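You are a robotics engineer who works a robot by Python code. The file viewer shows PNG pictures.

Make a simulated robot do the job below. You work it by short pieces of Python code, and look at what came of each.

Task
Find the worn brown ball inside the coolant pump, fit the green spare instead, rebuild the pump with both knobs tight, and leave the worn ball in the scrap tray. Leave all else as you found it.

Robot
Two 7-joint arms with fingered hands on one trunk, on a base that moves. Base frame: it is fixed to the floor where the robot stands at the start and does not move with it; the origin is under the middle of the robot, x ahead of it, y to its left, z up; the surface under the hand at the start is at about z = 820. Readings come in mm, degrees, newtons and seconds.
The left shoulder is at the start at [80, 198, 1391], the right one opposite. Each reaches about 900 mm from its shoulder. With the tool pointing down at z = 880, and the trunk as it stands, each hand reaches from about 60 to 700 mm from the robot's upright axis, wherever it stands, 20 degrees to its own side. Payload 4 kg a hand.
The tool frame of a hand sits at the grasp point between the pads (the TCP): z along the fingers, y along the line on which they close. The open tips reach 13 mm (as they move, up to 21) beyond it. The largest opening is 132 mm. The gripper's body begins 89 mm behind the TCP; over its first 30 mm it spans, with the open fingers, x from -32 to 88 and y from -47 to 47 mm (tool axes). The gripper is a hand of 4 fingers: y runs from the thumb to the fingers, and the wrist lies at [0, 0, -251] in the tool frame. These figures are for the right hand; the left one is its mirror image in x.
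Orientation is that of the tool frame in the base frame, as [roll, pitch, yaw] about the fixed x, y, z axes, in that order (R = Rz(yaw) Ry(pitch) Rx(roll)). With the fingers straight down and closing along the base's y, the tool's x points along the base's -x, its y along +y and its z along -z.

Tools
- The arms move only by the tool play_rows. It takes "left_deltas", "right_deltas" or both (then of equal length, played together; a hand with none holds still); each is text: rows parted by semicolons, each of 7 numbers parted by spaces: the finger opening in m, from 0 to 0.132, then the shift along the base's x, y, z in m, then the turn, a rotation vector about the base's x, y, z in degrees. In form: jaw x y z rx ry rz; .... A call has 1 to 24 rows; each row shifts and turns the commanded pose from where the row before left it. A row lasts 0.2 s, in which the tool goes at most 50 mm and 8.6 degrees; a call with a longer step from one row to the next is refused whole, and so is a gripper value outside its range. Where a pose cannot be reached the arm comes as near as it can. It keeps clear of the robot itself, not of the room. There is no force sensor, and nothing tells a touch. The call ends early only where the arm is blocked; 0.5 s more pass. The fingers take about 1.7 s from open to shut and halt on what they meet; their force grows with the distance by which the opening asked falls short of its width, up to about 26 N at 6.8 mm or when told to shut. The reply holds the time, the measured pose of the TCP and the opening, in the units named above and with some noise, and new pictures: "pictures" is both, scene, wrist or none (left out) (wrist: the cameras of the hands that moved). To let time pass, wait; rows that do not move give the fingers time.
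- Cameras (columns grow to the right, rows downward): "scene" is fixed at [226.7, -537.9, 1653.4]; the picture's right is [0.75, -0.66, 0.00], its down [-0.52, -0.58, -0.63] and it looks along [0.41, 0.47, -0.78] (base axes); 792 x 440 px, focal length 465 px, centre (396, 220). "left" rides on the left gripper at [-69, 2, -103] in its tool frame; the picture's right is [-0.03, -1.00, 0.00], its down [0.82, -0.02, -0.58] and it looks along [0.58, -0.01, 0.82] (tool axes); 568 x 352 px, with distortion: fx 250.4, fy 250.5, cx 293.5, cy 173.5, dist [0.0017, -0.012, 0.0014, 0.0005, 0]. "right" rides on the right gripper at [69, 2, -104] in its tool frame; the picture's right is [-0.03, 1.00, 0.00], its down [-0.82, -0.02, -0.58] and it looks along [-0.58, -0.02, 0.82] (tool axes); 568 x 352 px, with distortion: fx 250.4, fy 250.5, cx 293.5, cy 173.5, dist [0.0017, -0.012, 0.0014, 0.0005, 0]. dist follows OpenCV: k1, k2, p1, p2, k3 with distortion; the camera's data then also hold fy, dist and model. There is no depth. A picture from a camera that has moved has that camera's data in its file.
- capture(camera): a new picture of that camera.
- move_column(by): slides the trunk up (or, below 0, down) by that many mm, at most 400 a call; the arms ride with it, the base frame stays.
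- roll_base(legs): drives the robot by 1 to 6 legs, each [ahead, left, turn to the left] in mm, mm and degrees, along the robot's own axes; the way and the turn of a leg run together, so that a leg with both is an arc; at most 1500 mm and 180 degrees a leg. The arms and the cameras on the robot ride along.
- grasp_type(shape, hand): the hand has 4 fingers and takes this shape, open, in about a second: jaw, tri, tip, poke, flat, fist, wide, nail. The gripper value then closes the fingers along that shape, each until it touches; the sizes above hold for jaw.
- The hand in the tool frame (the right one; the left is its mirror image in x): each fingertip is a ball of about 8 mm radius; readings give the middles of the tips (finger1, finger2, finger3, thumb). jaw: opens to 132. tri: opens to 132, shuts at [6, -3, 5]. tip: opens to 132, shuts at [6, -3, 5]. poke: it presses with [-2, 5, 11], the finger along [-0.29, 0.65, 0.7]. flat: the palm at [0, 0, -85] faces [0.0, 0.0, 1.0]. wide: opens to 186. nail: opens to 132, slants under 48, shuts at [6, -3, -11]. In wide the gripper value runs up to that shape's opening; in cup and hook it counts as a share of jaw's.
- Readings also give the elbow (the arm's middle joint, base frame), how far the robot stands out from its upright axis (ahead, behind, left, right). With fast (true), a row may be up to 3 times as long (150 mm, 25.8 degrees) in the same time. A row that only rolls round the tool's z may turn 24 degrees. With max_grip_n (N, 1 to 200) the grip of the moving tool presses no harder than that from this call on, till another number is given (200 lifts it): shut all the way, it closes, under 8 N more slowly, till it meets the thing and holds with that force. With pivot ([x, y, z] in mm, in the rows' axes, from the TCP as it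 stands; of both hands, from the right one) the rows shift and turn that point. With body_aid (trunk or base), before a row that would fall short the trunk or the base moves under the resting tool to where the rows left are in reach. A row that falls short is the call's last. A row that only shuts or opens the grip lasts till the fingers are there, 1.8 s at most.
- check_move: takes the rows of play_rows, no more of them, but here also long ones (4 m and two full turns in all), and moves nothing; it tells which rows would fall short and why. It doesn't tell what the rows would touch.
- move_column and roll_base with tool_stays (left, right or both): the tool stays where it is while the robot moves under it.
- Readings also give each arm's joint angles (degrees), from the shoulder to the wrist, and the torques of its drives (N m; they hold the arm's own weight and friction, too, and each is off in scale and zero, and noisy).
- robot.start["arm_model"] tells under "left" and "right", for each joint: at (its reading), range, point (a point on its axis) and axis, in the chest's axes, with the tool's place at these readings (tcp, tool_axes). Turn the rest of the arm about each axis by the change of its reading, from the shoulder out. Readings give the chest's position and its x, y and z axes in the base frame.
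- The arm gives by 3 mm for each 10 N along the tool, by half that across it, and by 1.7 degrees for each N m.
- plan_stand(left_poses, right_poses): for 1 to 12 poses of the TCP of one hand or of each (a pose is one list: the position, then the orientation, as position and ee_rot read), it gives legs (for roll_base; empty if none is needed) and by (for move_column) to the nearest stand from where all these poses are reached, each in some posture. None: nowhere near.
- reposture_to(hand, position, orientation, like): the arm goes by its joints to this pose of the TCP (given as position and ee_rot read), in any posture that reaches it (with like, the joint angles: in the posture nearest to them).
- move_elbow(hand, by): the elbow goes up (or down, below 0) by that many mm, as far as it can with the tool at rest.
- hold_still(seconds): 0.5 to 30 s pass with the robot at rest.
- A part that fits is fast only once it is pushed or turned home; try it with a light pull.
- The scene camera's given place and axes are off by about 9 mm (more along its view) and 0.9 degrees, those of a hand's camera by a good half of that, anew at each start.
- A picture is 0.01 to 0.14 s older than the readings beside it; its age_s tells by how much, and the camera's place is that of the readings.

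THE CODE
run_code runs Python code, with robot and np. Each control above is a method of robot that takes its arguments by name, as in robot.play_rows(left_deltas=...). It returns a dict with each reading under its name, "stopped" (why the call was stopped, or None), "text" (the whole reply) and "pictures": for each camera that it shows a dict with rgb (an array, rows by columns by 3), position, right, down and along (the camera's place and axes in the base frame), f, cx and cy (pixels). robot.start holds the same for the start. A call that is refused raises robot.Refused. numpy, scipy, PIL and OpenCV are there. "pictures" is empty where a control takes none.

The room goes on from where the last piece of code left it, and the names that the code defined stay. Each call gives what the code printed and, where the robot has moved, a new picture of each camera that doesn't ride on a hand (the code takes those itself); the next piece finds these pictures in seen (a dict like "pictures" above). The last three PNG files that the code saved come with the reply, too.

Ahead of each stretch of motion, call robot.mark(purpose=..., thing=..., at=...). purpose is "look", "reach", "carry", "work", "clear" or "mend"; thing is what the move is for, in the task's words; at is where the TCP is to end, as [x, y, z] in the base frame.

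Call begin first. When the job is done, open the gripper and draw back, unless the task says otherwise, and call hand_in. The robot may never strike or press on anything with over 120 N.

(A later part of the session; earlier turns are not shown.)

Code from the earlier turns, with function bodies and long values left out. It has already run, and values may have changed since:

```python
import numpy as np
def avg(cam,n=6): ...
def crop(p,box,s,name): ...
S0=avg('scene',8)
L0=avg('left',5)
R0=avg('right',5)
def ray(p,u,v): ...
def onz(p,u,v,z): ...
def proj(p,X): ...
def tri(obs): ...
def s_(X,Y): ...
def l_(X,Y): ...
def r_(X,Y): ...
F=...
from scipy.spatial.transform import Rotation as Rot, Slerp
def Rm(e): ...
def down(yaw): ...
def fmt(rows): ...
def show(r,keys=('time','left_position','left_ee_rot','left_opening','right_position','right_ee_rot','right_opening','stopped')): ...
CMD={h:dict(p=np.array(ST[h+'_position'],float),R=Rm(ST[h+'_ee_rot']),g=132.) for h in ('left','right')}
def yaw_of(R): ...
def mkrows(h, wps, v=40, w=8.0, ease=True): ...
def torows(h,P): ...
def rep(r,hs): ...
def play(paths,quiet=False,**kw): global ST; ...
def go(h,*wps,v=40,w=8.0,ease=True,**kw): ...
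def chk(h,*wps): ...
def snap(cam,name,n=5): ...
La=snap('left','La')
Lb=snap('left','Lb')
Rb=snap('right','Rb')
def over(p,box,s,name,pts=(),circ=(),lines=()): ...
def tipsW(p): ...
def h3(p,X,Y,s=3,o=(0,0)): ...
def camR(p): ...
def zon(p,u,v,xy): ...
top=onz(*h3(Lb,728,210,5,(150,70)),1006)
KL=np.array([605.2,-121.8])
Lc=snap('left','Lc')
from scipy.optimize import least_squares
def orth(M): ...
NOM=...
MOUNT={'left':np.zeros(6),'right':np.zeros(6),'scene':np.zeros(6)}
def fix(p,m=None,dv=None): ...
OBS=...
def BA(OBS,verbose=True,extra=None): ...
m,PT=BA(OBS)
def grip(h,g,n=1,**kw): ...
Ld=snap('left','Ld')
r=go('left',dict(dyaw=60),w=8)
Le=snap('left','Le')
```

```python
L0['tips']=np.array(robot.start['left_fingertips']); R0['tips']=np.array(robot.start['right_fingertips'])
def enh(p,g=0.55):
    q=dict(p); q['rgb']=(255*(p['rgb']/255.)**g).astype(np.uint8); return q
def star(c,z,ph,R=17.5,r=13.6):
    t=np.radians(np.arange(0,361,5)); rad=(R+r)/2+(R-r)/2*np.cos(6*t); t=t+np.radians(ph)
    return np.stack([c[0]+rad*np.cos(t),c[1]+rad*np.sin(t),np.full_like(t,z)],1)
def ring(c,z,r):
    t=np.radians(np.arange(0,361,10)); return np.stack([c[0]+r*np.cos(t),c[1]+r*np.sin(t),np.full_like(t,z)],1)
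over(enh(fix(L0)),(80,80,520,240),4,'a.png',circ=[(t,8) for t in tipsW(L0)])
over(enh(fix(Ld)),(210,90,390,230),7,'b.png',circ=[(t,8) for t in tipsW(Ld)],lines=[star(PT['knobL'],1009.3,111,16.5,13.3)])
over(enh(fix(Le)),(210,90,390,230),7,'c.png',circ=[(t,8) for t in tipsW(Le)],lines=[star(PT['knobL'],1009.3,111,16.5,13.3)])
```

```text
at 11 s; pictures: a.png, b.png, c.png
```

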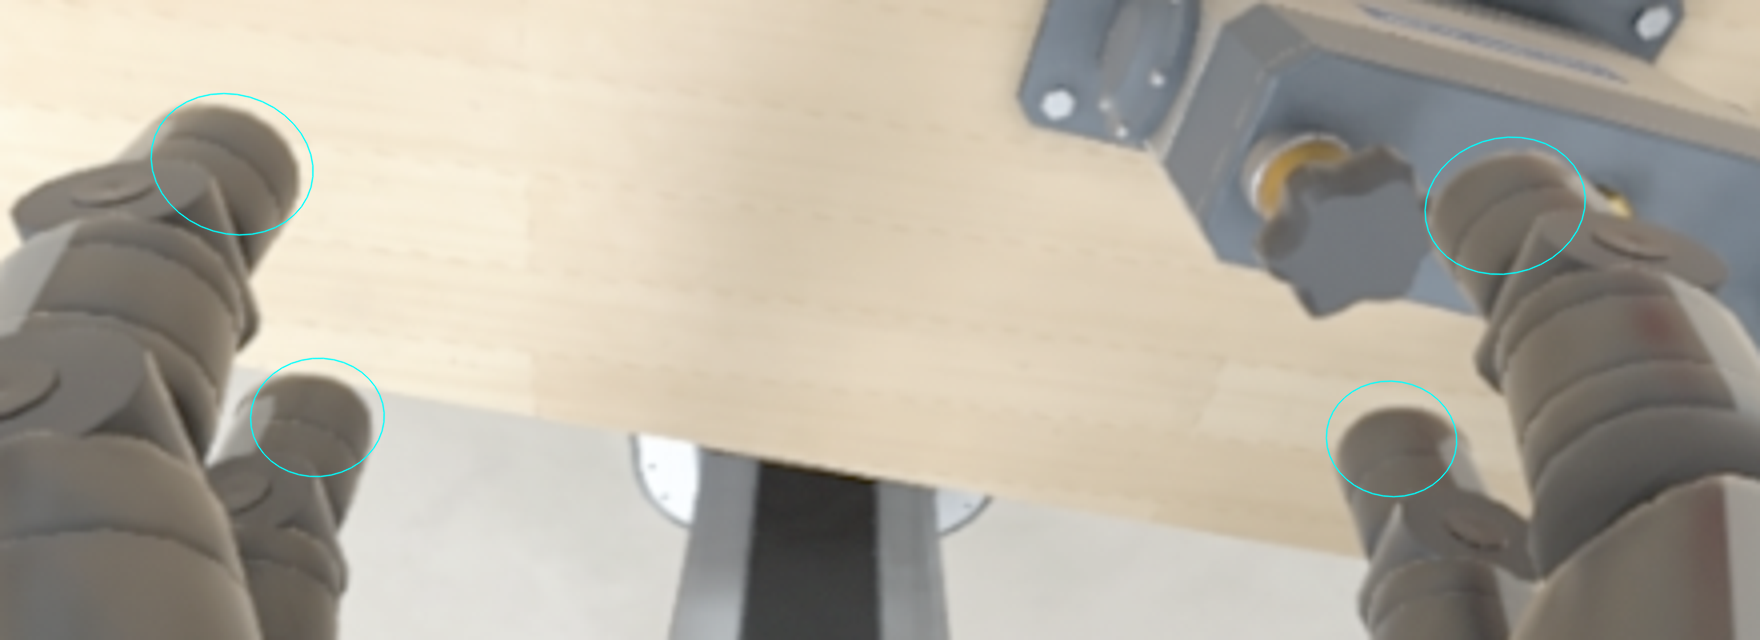

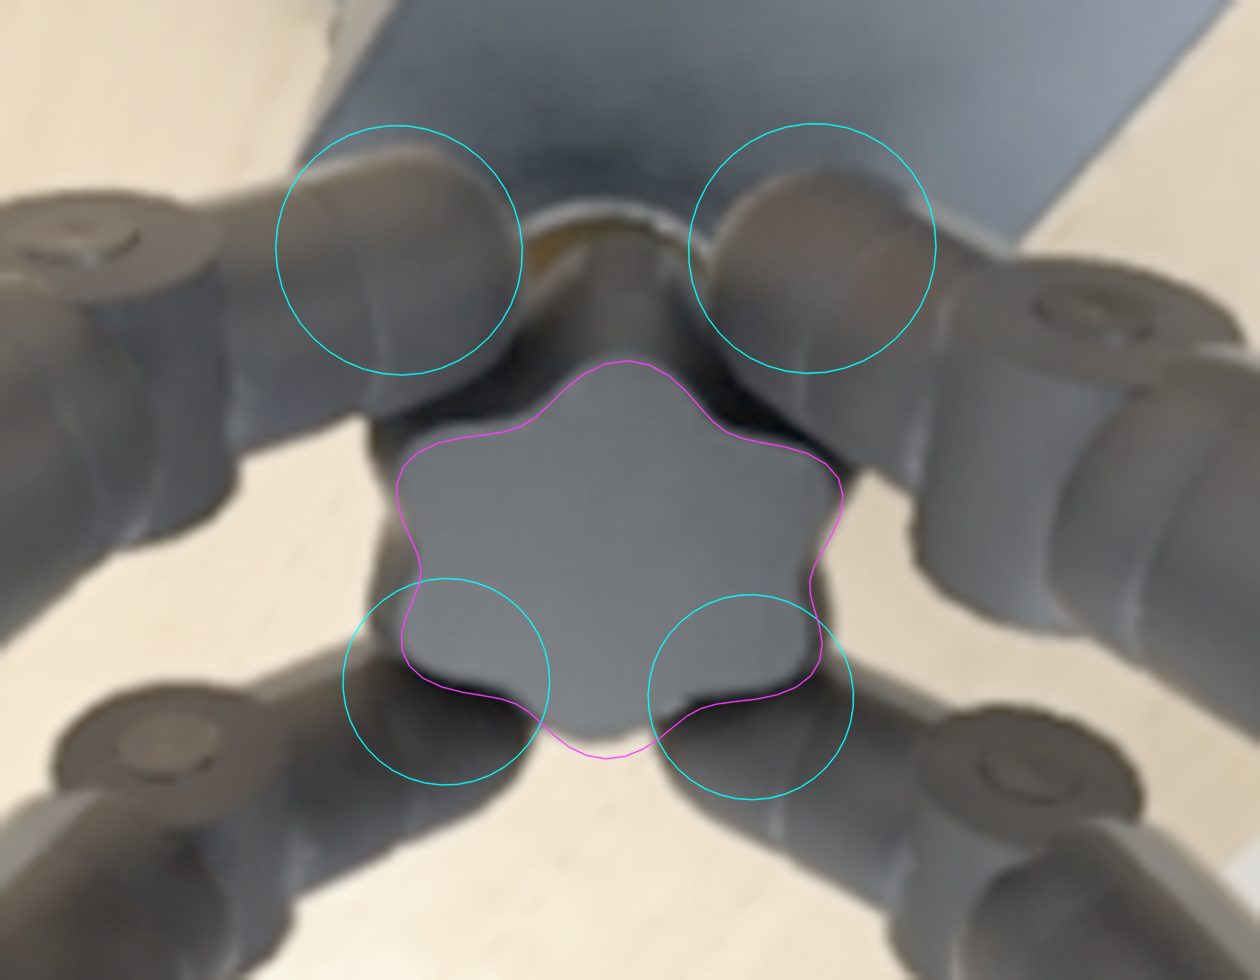

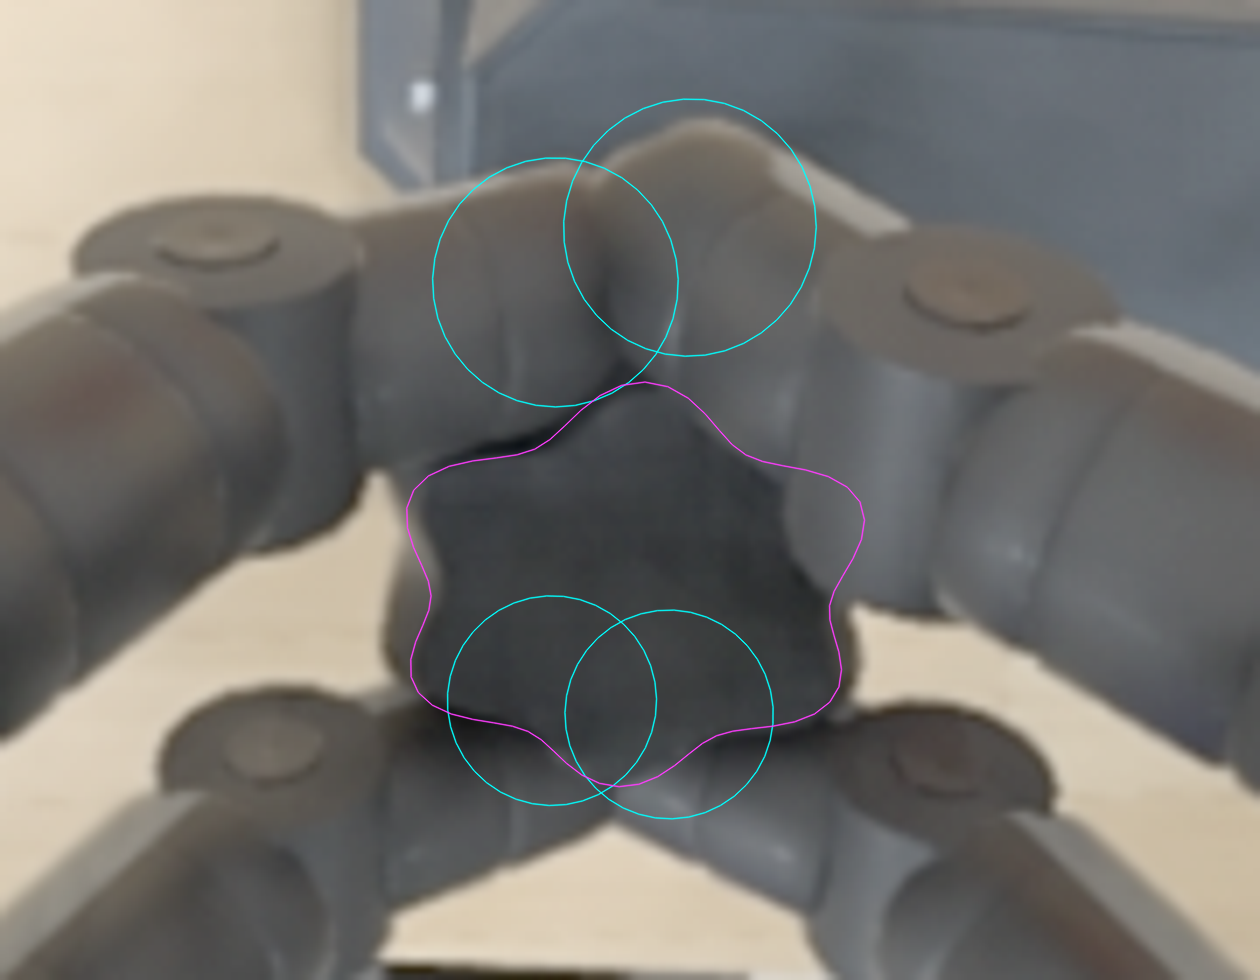

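```python
r=go('left',dict(dyaw=90),w=15); print(r['left_fingertips'])
Lf=snap('left','Lf')
over(enh(fix(Lf)),(190,70,410,250),6,'c.png',lines=[star(PT['knobL'],1009.3,111,16.5,13.3)])
```

```text
left t 12.5 pos [604.4, -122.2, 1001.8] rot [-179.9, 0.0, -98.8] open 7.5 | cmd [ 605.2 -121.8 1004.5] [-180.    0.  -99.] 
   q [-31.4, 62.0, -10.3, 48.4, 136.5, 124.2, -20.9] tq [3.27, 26.46, 23.78, 4.95, -0.33, -1.65, 0.18] chest z 1391.5
[[-17.4, 5.2, 2.1], [17.2, 3.6, 1.7], [18.2, -5.4, 1.6], [-21.9, -4.3, 0.9]]
at 12 s; pictures: scene, c.png
```

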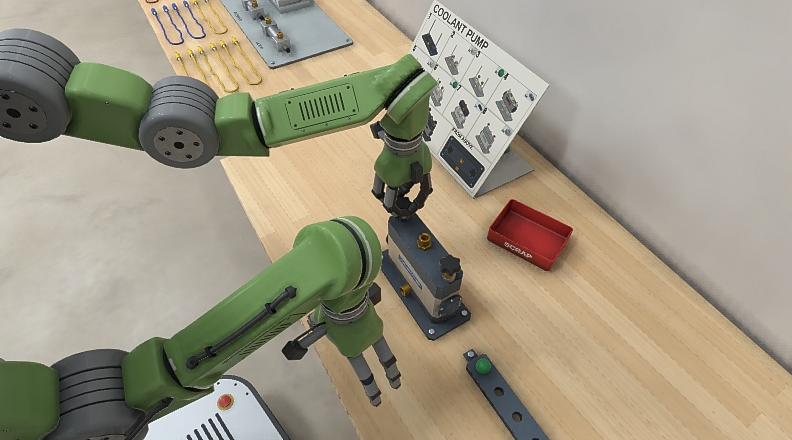

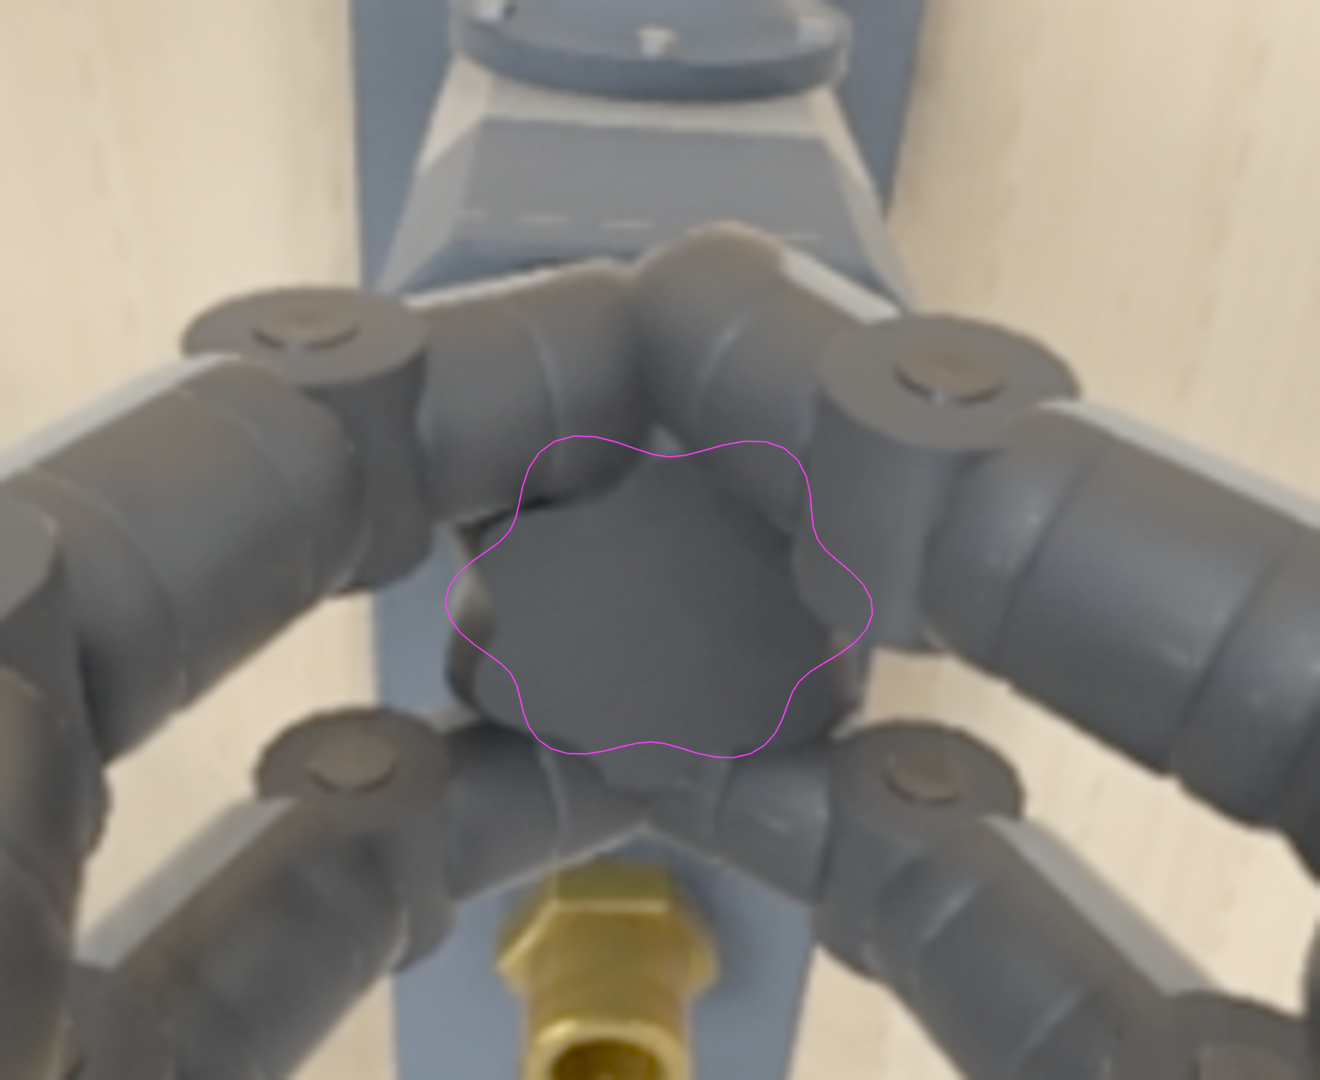

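```python
r=go('left',dict(dyaw=186),w=22); print(r['left_fingertips'])
Lg=snap('left','Lg'); Sg=snap('scene','Sg')
over(enh(fix(Lg)),(190,70,410,250),6,'c.png',lines=[star(PT['knobL'],1009.3,111+336,16.5,13.3)])
crop(Sg,(360,160,480,290),8,'b.png')
```

```text
left t 14.8 pos [605.6, -120.8, 1001.7] rot [-179.8, -0.4, 87.5] open 7.5 | cmd [ 605.2 -121.8 1004.5] [-180.    0.   87.] 
   q [-31.4, 62.0, -8.6, 46.2, 136.4, 124.0, 165.5] tq [0.24, 24.38, 21.98, 4.56, 0.68, 0.83, 0.24] chest z 1390.1
[[-17.0, 3.6, 1.1], [17.2, 3.6, 1.7], [17.9, -5.1, 3.0], [-21.9, -5.6, 0.4]]
at 15 s; pictures: scene, c.png, b.png
```

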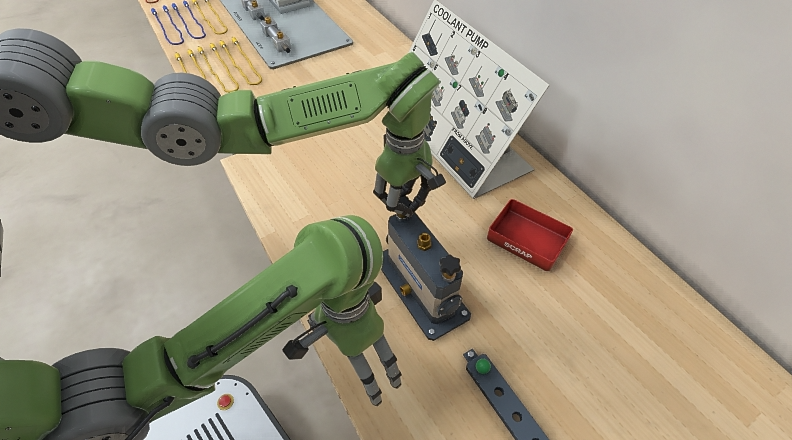

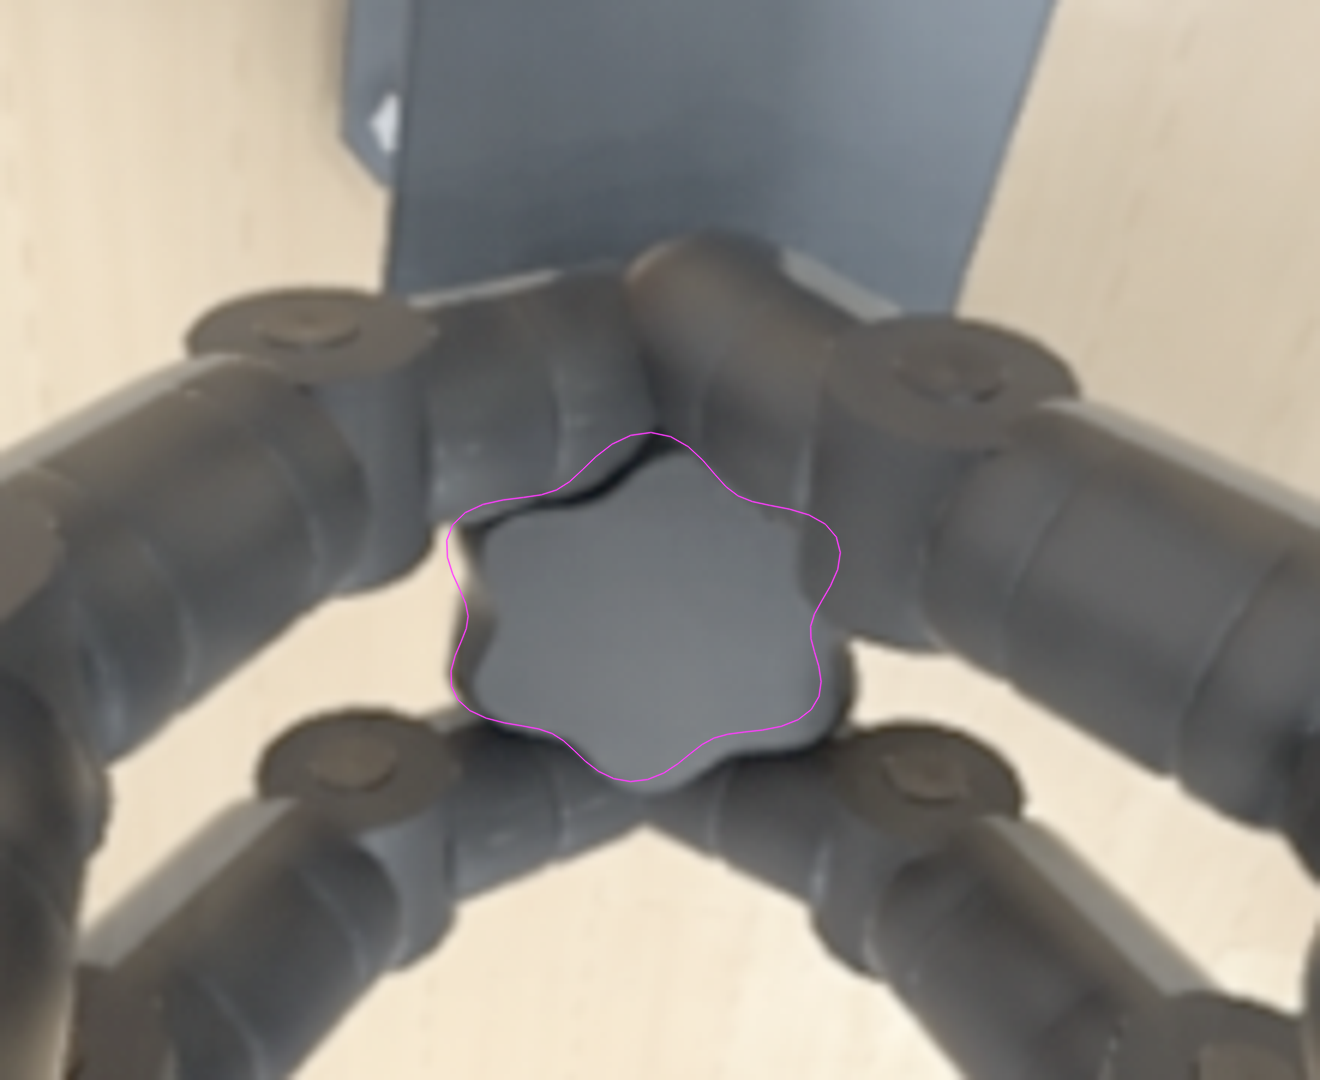

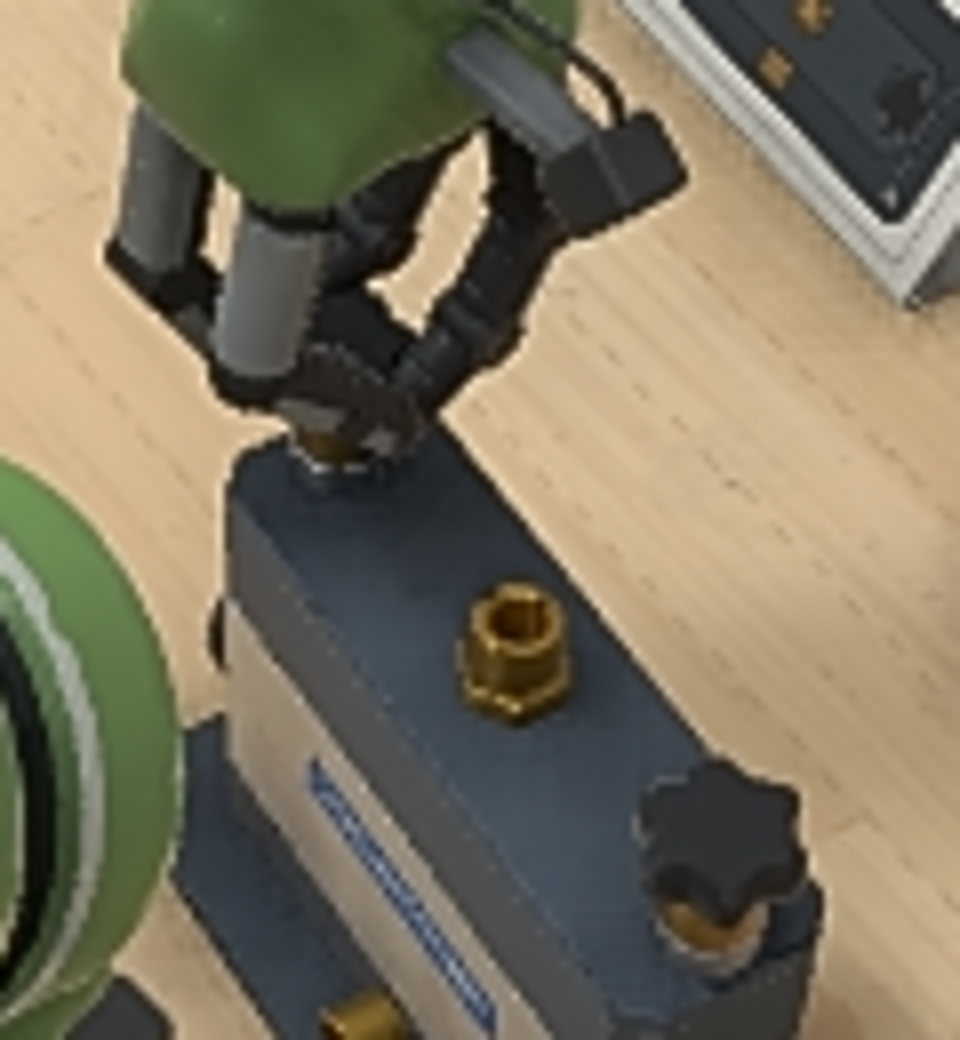

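```python
robot.mark(purpose='reach',thing='right knob',at=[572,-272,1006])
r=robot.grasp_type(shape='tri',hand='right'); ST=r; print(r['text'])
Rt=snap('right','Rt'); crop(enh(Rt),(0,0,568,352),2,'a.png')
```

```text
time: 15.7
left_position: [605.6, -120.8, 1001.7]
left_ee_rot: [-179.7, -0.4, 87.5]
left_opening: 7.5
left_shape: jaw
left_fingertips: [[-17.0, 3.6, 1.1], [17.2, 3.6, 1.7], [17.9, -5.1, 3.0], [-21.9, -5.6, 0.4]]
left_joint angles: [-31.3, 61.8, -8.5, 46.4, 136.4, 124.2, 165.4]
left_joint torques: [0.58, 25.15, 23.11, 3.92, 0.64, 0.73, 0.22]
left_elbow: [342.2, 39.4, 1240.9]
right_position: [369.0, -278.5, 986.7]
right_ee_rot: [179.9, -0.1, -180.0]
right_opening: 131.9
right_shape: tri
right_fingertips: [[18.8, 74.5, 5.5], [-17.7, 73.9, 5.7], [-18.2, -73.9, 4.4], [18.5, -74.0, 4.6]]
right_joint angles: [15.7, -40.2, 69.5, 87.5, 110.3, 159.1, 4.6]
right_joint torques: [-0.14, 3.58, 7.86, 7.92, -0.1, -0.06, -0.04]
right_elbow: [88.1, -200.4, 1132.7]
trunk travel left (down, up): [-800.0, 40.0]
robot x, y, heading: [3.9, 2.9, -0.1]
stands out: [658.0, 275.0, 290.0, 361.0]
chest position: [7.1, -1.5, 1390.0]
chest axes: [[1.0, 0.0, -0.0042], [0.0, 1.0, 0.001], [0.0042, -0.001, 1.0]]
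at 16 s; pictures: scene, a.png
```

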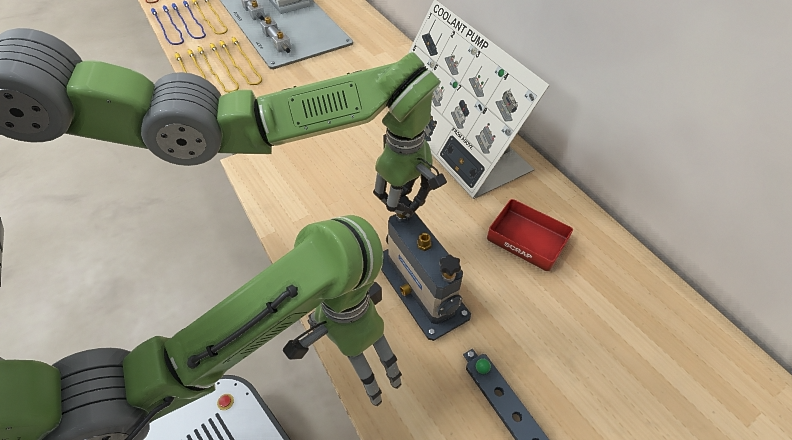

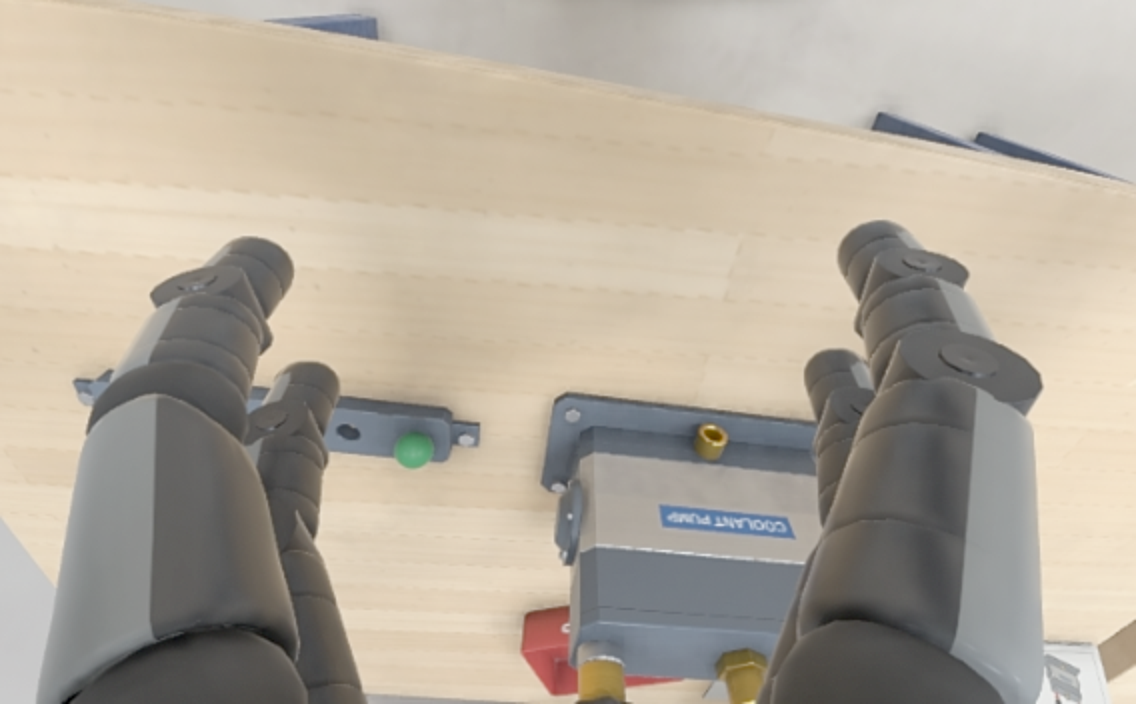

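```python
CMD['right']['p']=np.array([368.6,-278.2,986.3])
robot.mark(purpose='work',thing='left knob: unscrew',at=[605,-121,1007])
def hold(h,g,n=1): return [(CMD[h]['p'].copy(),CMD[h]['R'],g)]*n
r=play({'left':hold('left',46),'right':hold('right',50)}); print(r['left_fingertips'],r['right_fingertips'])
go('left',dict(p=[605.2,-121.8,1007],dyaw=-330),w=23.5)
print(ST['left_fingertips'],ST['right_fingertips'])
Lh=snap('left','Lh'); Rt=snap('right','Rt'); crop(enh(Rt),(0,0,568,352),2,'a.png')
over(enh(fix(Lh)),(190,70,410,250),6,'c.png',lines=[star(PT['knobL'],1009.3,111+336,16.5,13.3)])
```

```text
left t 18.6 pos [605.7, -122.5, 1004.9] rot [-179.7, -0.4, 87.1] open 47.1 | cmd [ 605.2 -121.8 1004.5] [-180.    0.   87.] 
   q [-31.4, 62.0, -8.5, 46.4, 136.3, 124.5, 165.0] tq [2.13, 20.77, 18.63, 2.15, -0.08, -0.37, 0.24] chest z 1391.0
right t 18.6 pos [367.5, -277.8, 987.2] rot [179.9, -0.1, -180.0] open 50.1 | cmd [ 368.6 -278.2  986.3] [ 179.9    0.  -180. ] 
   q [15.5, -40.5, 69.9, 87.5, 110.1, 159.3, 4.6] tq [-0.48, 3.54, 8.01, 8.29, -0.14, 0.02, -0.02] chest z 1391.0
[[-17.5, 32.1, 5.4], [17.9, 31.3, 5.5], [18.0, -30.3, 5.0], [-18.4, -31.6, 5.2]] [[17.8, 33.2, 5.0], [-17.6, 33.3, 4.4], [-17.4, -33.2, 4.7], [17.5, -32.8, 5.1]]
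left t 21.7 pos [604.9, -122.5, 1005.1] rot [179.9, -0.2, -161.5] open 47.1 | cmd [ 605.2 -121.8 1007. ] [180.   0. 117.] 
   q [-31.4, 55.4, 7.6, 37.2, 136.4, 124.7, -83.8] tq [1.89, 20.39, 19.18, 2.21, -0.19, -0.42, 0.2] chest z 1382.0
STOPPED stopped in row 14 (right hand): the arm was blocked (arm near the robot's body); the commanded pose is now the measured one
time: 21.7
left_position: [604.9, -122.5, 1005.1]
left_ee_rot: [179.9, -0.2, -161.5]
left_opening: 47.1
left_shape: jaw
left_fingertips: [[-17.5, 32.1, 5.4], [17.9, 31.3, 5.5], [18.0, -30.3, 5.0], [-18.4, -31.6, 5.2]]
left_joint angles: [-31.4, 55.4, 7.6, 37.2, 136.4, 124.7, -83.8]
left_joint torques: [1.89, 20.39, 19.18, 2.21, -0.19, -0.42, 0.2]
left_elbow: [342.2, 40.9, 1238.7]
right_position: [367.7, -277.7, 987.2]
right_ee_rot: [179.9, -0.1, -180.0]
right_opening: 50.1
right_shape: tri
right_fingertips: [[17.8, 33.2, 5.0], [-17.6, 33.3, 4.4], [-17.4, -33.2, 4.7], [17.5, -32.8, 5.1]]
right_joint angles: [15.5, -42.1, 73.6, 85.8, 108.5, 161.0, 3.0]
right_joint torques: [-0.08, 3.86, 8.15, 7.56, -0.1, -0.03, -0.02]
right_elbow: [91.0, -199.7, 1131.0]
left joints allow a turn about the tool's z of: [90.0, -250.0]
trunk travel left (down, up): [-790.0, 50.0]
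robot x, y, heading: [3.9, 2.9, -0.1]
stands out: [697.0, 275.0, 289.0, 345.0]
chest position: [5.3, -2.3, 1382.0]
chest axes: [[1.0, 0.0, -0.0023], [0.0, 1.0, 0.0012], [0.0023, -0.0012, 1.0]]
stopped in row 14 (right hand): the arm was blocked (arm near the robot's body); the commanded pose is now the measured one
time: 21.7
left_position: [604.9, -122.5, 1005.1]
left_ee_rot: [179.9, -0.2, -161.5]
left_opening: 47.1
left_shape: jaw
left_fingertips: [[-17.5, 32.1, 5.4], [17.9, 31.3, 5.5], [18.0, -30.3, 5.0], [-18.4, -31.6, 5.2]]
left_joint angles: [-31.4, 55.4, 7.6, 37.2, 136.4, 124.7, -83.8]
left_joint torques: [1.89, 20.39, 19.18, 2.21, -0.19, -0.42, 0.2]
left_elbow: [342.2, 40.9, 1238.7]
right_position: [367.7, -277.7, 987.2]
right_ee_rot: [179.9, -0.1, -180.0]
right_opening: 50.1
right_shape: tri
right_fingertips: [[17.8, 33.2, 5.0], [-17.6, 33.3, 4.4], [-17.4, -33.2, 4.7], [17.5, -32.8, 5.1]]
right_joint angles: [15.5, -42.1, 73.6, 85.8, 108.5, 161.0, 3.0]
right_joint torques: [-0.08, 3.86, 8.15, 7.56, -0.1, -0.03, -0.02]
right_elbow: [91.0, -199.7, 1131.0]
left joints allow a turn about the tool's z of: [90.0, -250.0]
trunk travel left (down, up): [-790.0, 50.0]
robot x, y, heading: [3.9, 2.9, -0.1]
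stands out: [697.0, 275.0, 289.0, 345.0]
chest position: [5.3, -2.3, 1382.0]
chest axes: [[1.0, 0.0, -0.0023], [0.0, 1.0, 0.0012], [0.0023, -0.0012, 1.0]]
stopped in row 14 (right hand): the arm was blocked (arm near the robot's body); the commanded pose is now the measured one
Traceback (most recent call last):
  File "code18", line 6, in <module>
    go('left',dict(p=[605.2,-121.8,1007],dyaw=-330),w=23.5)
    ~~^^^^^^^^^^^^^^^^^^^^^^^^^^^^^^^^^^^^^^^^^^^^^^^^^^^^^
  File "code7", line 50, in go
    def go(h,*wps,v=40,w=8.0,ease=True,**kw): return play({h:mkrows(h,list(wps),v,w,ease)},**kw)
                                                     ~~~~^^^^^^^^^^^^^^^^^^^^^^^^^^^^^^^^^^^^^^^
  File "code7", line 47, in play
    rep(r,paths); print(r['text']); raise RuntimeError('stopped/short')
                                    ^^^^^^^^^^^^^^^^^^^^^^^^^^^^^^^^^^^
RuntimeError: stopped/short
at 22 s; pictures: scene
```

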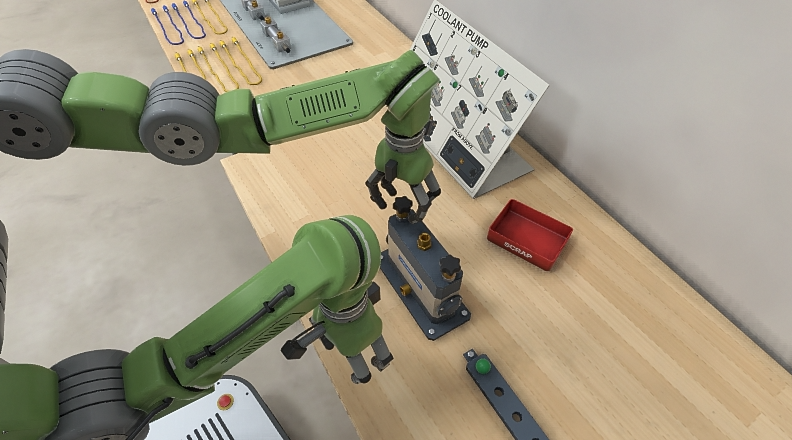

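```python
def sync(*hs):
    for h in hs: CMD[h]['p']=np.array(ST[h+'_position'],float); CMD[h]['R']=Rm(ST[h+'_ee_rot'])
sync('left','right')
robot.mark(purpose='reach',thing='knobs',at=[605,-121,1007])
PL=mkrows('left',[dict(p=[605.3,-121.8,1007],R=down(117))],w=8)
PR=mkrows('right',[dict(p=[480,-400,1035],R=down(130),g=60)],v=20,w=6)
play({'left':PL,'right':PR})
Lh=snap('left','Lh'); Ra=snap('right','Ra'); crop(enh(Ra,.8),(0,0,568,352),3,'a.png')
over(enh(fix(Lh)),(190,70,410,250),6,'c.png',lines=[star(PT['knobL'],1009.3,111+336,16.5,13.3)])
```

```text
left t 24.5 pos [604.8, -121.5, 1007.9] rot [-179.9, 0.0, 116.7] open 47.1 | cmd [ 605.3 -121.8 1007. ] [-180.    0.  117.] 
   q [-31.3, 54.5, 7.0, 35.9, 139.2, 120.0, -162.8] tq [2.21, 20.95, 19.17, 2.03, -0.05, -0.51, 0.2] chest z 1404.4
right t 24.5 pos [478.5, -399.2, 1035.3] rot [-179.9, 0.2, 129.9] open 59.5 | cmd [ 480. -400. 1035.] [-180.   -0.  130.] 
   q [26.8, -7.0, 71.0, 50.1, 117.6, 150.6, 51.0] tq [-0.39, 9.63, 9.35, 8.65, -0.01, -0.09, -0.05] chest z 1404.4
at 24 s; pictures: scene, a.png, c.png
```

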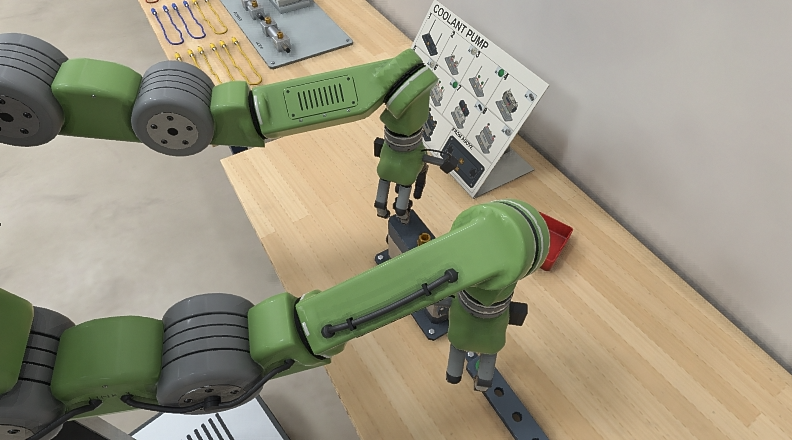

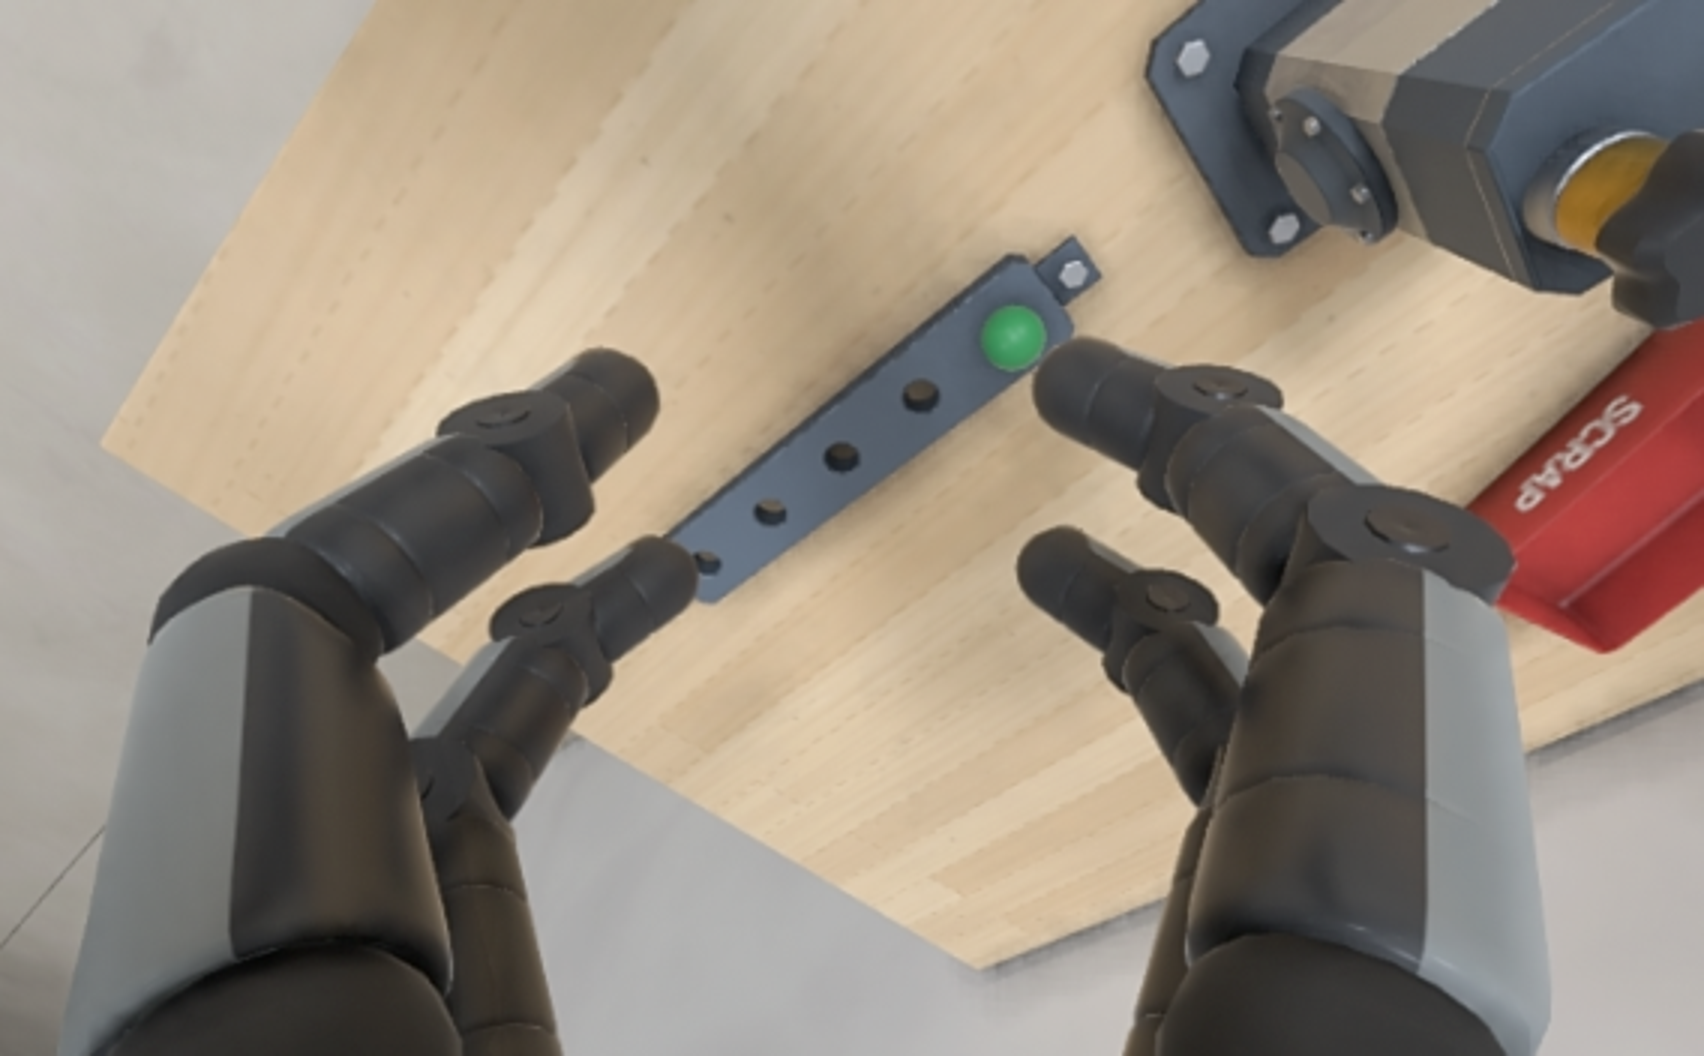

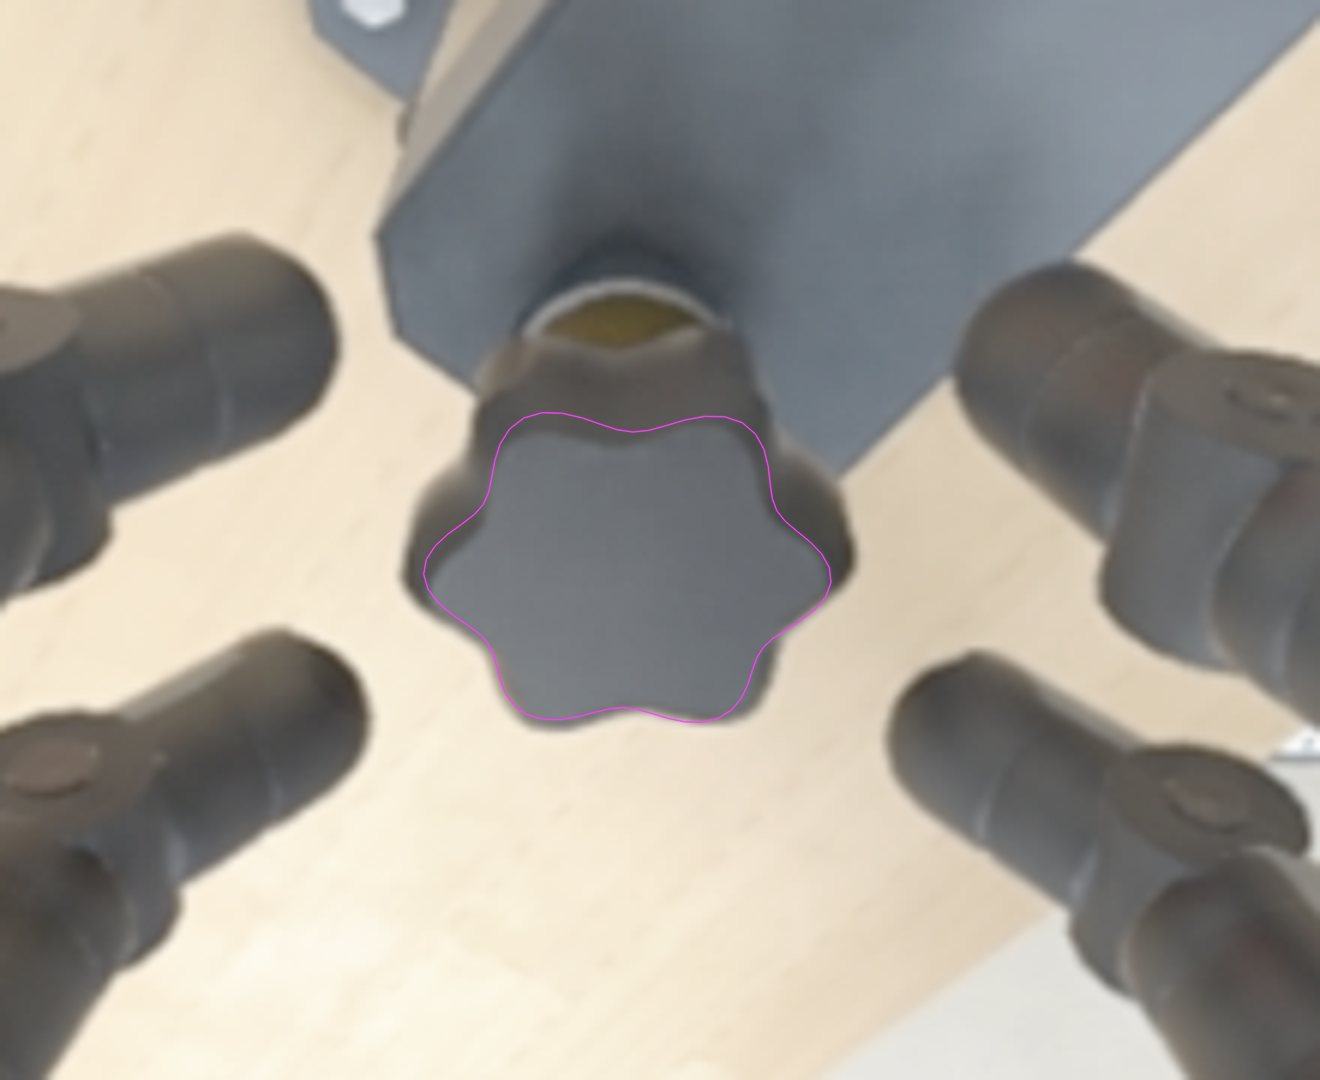

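```python
robot.mark(purpose='work',thing='left knob: unscrew',at=[605,-121,1009])
r=grip('left',0,max_grip_n=12); print(r['left_fingertips'])
Li=snap('left','Li'); crop(enh(Li),(190,70,410,250),5,'a.png')
p=CMD['left']['p']
r=go('left',dict(dyaw=165,p=p+[0,0,1.5]),w=22); print(r['left_fingertips'])
Lj=snap('left','Lj'); crop(enh(Lj),(190,70,410,250),5,'b.png')
```

```text
left t 26.2 pos [604.6, -121.5, 1007.6] rot [-180.0, 0.1, 117.2] open 17.7 | cmd [ 605.3 -121.8 1007. ] [-180.    0.  117.] 
   q [-31.3, 54.4, 7.0, 35.9, 139.1, 120.1, -162.7] tq [3.35, 21.0, 18.7, 2.13, 0.04, -0.27, 0.3] chest z 1404.4
[[-19.1, 19.3, 4.6], [17.3, 16.6, 5.3], [18.2, -15.2, 5.0], [-18.9, -15.6, 5.6]]
left t 28.4 pos [606.5, -121.7, 1008.4] rot [-179.9, 0.3, -77.8] open 16.1 | cmd [ 605.3 -121.8 1008.5] [180.   0. -78.] 
   q [-31.4, 58.4, -2.4, 42.6, 137.6, 122.0, 1.5] tq [3.11, 21.93, 19.72, 2.86, -0.29, -0.01, 0.26] chest z 1404.2
[[-17.3, 16.8, 5.2], [18.4, 13.9, 5.2], [17.3, -14.5, 3.3], [-19.2, -14.3, 4.4]]
at 28 s; pictures: scene, a.png, b.png
```

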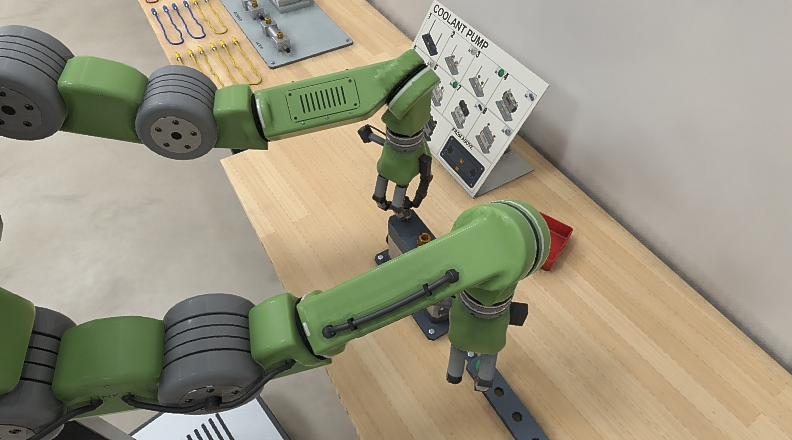

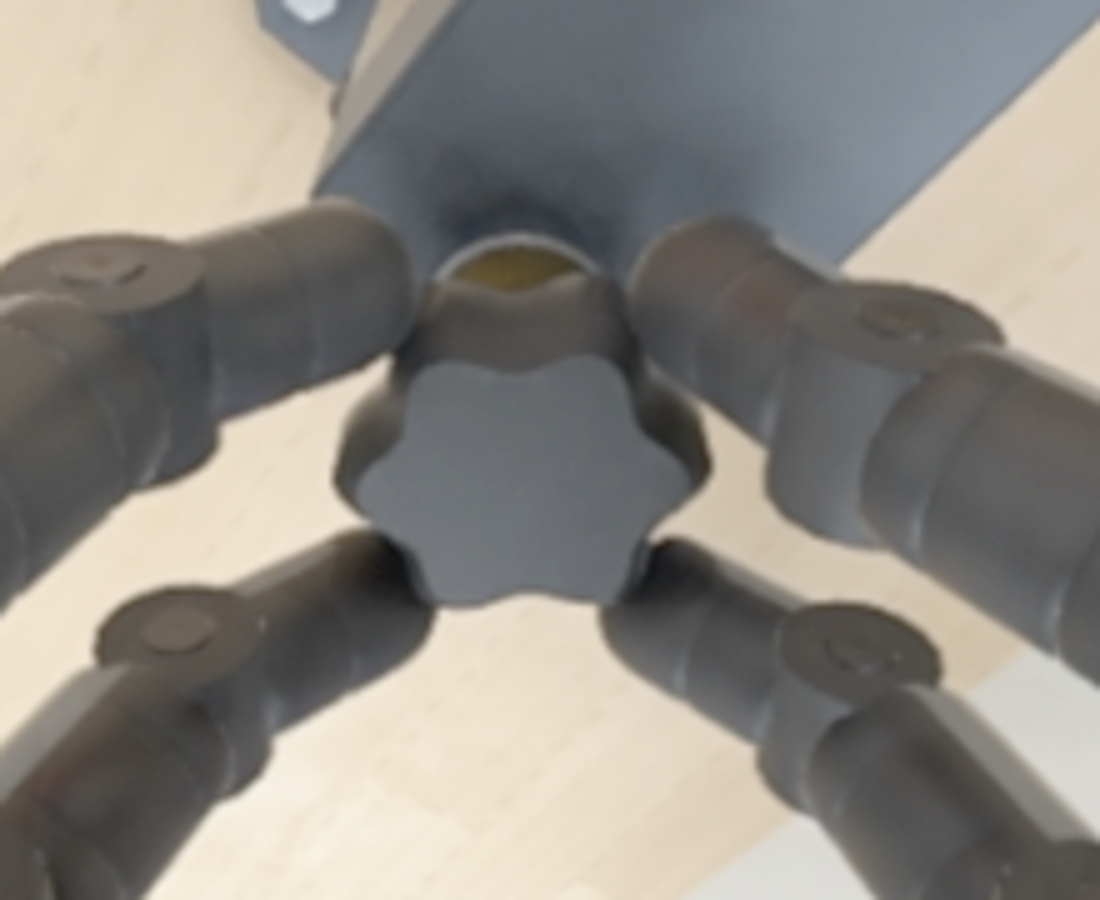

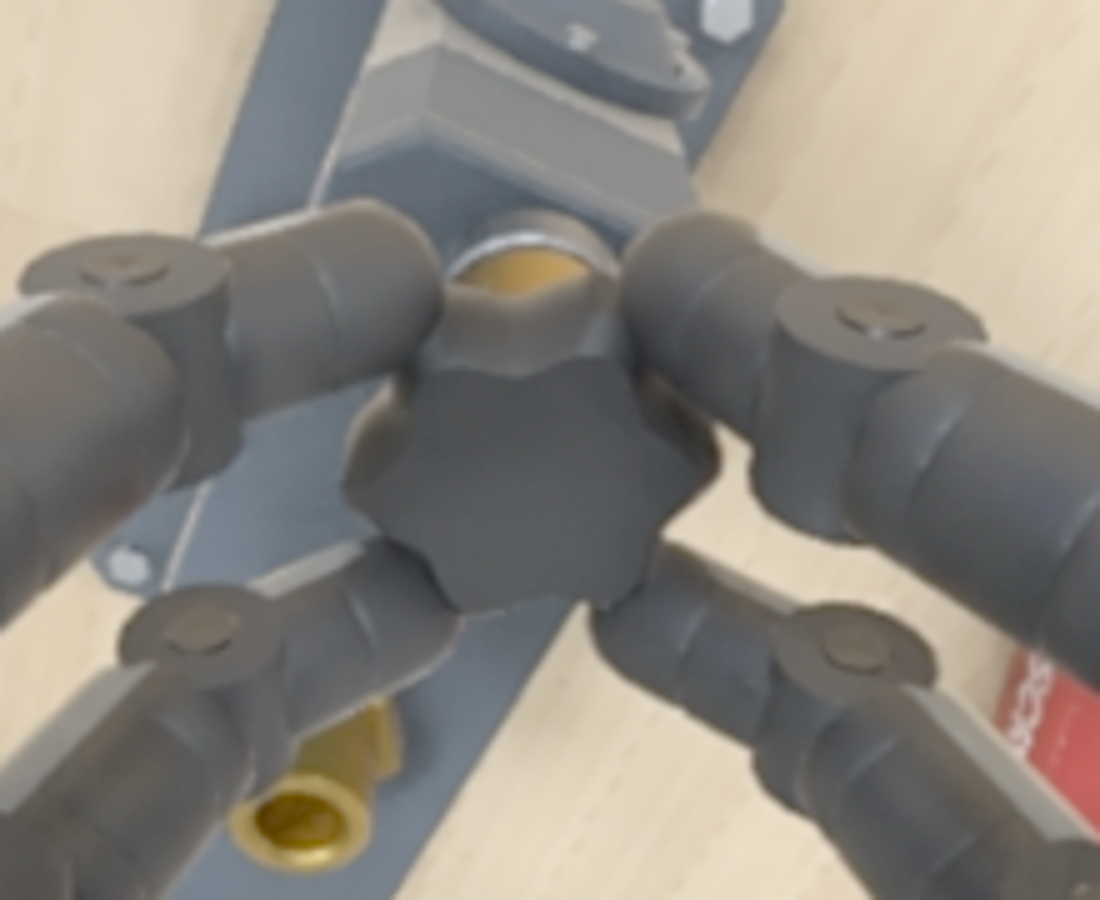

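```python
p=CMD['left']['p']
r=go('left',dict(dyaw=165,p=p+[0,0,3.5]),w=22); print(r['left_fingertips'])
Lk=snap('left','Lk'); crop(enh(Lk),(190,70,410,250),5,'b.png')
Sk=snap('scene','Sk'); crop(Sk,(360,160,480,290),8,'c.png')
```

```text
left t 30.5 pos [606.0, -120.2, 1009.3] rot [-179.7, 0.1, 87.0] open 16.0 | cmd [ 605.3 -121.8 1012. ] [-180.    0.   87.] 
   q [-31.2, 60.0, -6.3, 45.4, 137.5, 123.1, 165.6] tq [1.09, 24.64, 22.37, 4.83, 0.54, -0.08, 0.38] chest z 1404.1
[[-17.3, 16.8, 5.2], [18.1, 14.7, 4.7], [17.3, -14.5, 3.3], [-19.2, -14.3, 4.4]]
at 30 s; pictures: scene, b.png, c.png
```

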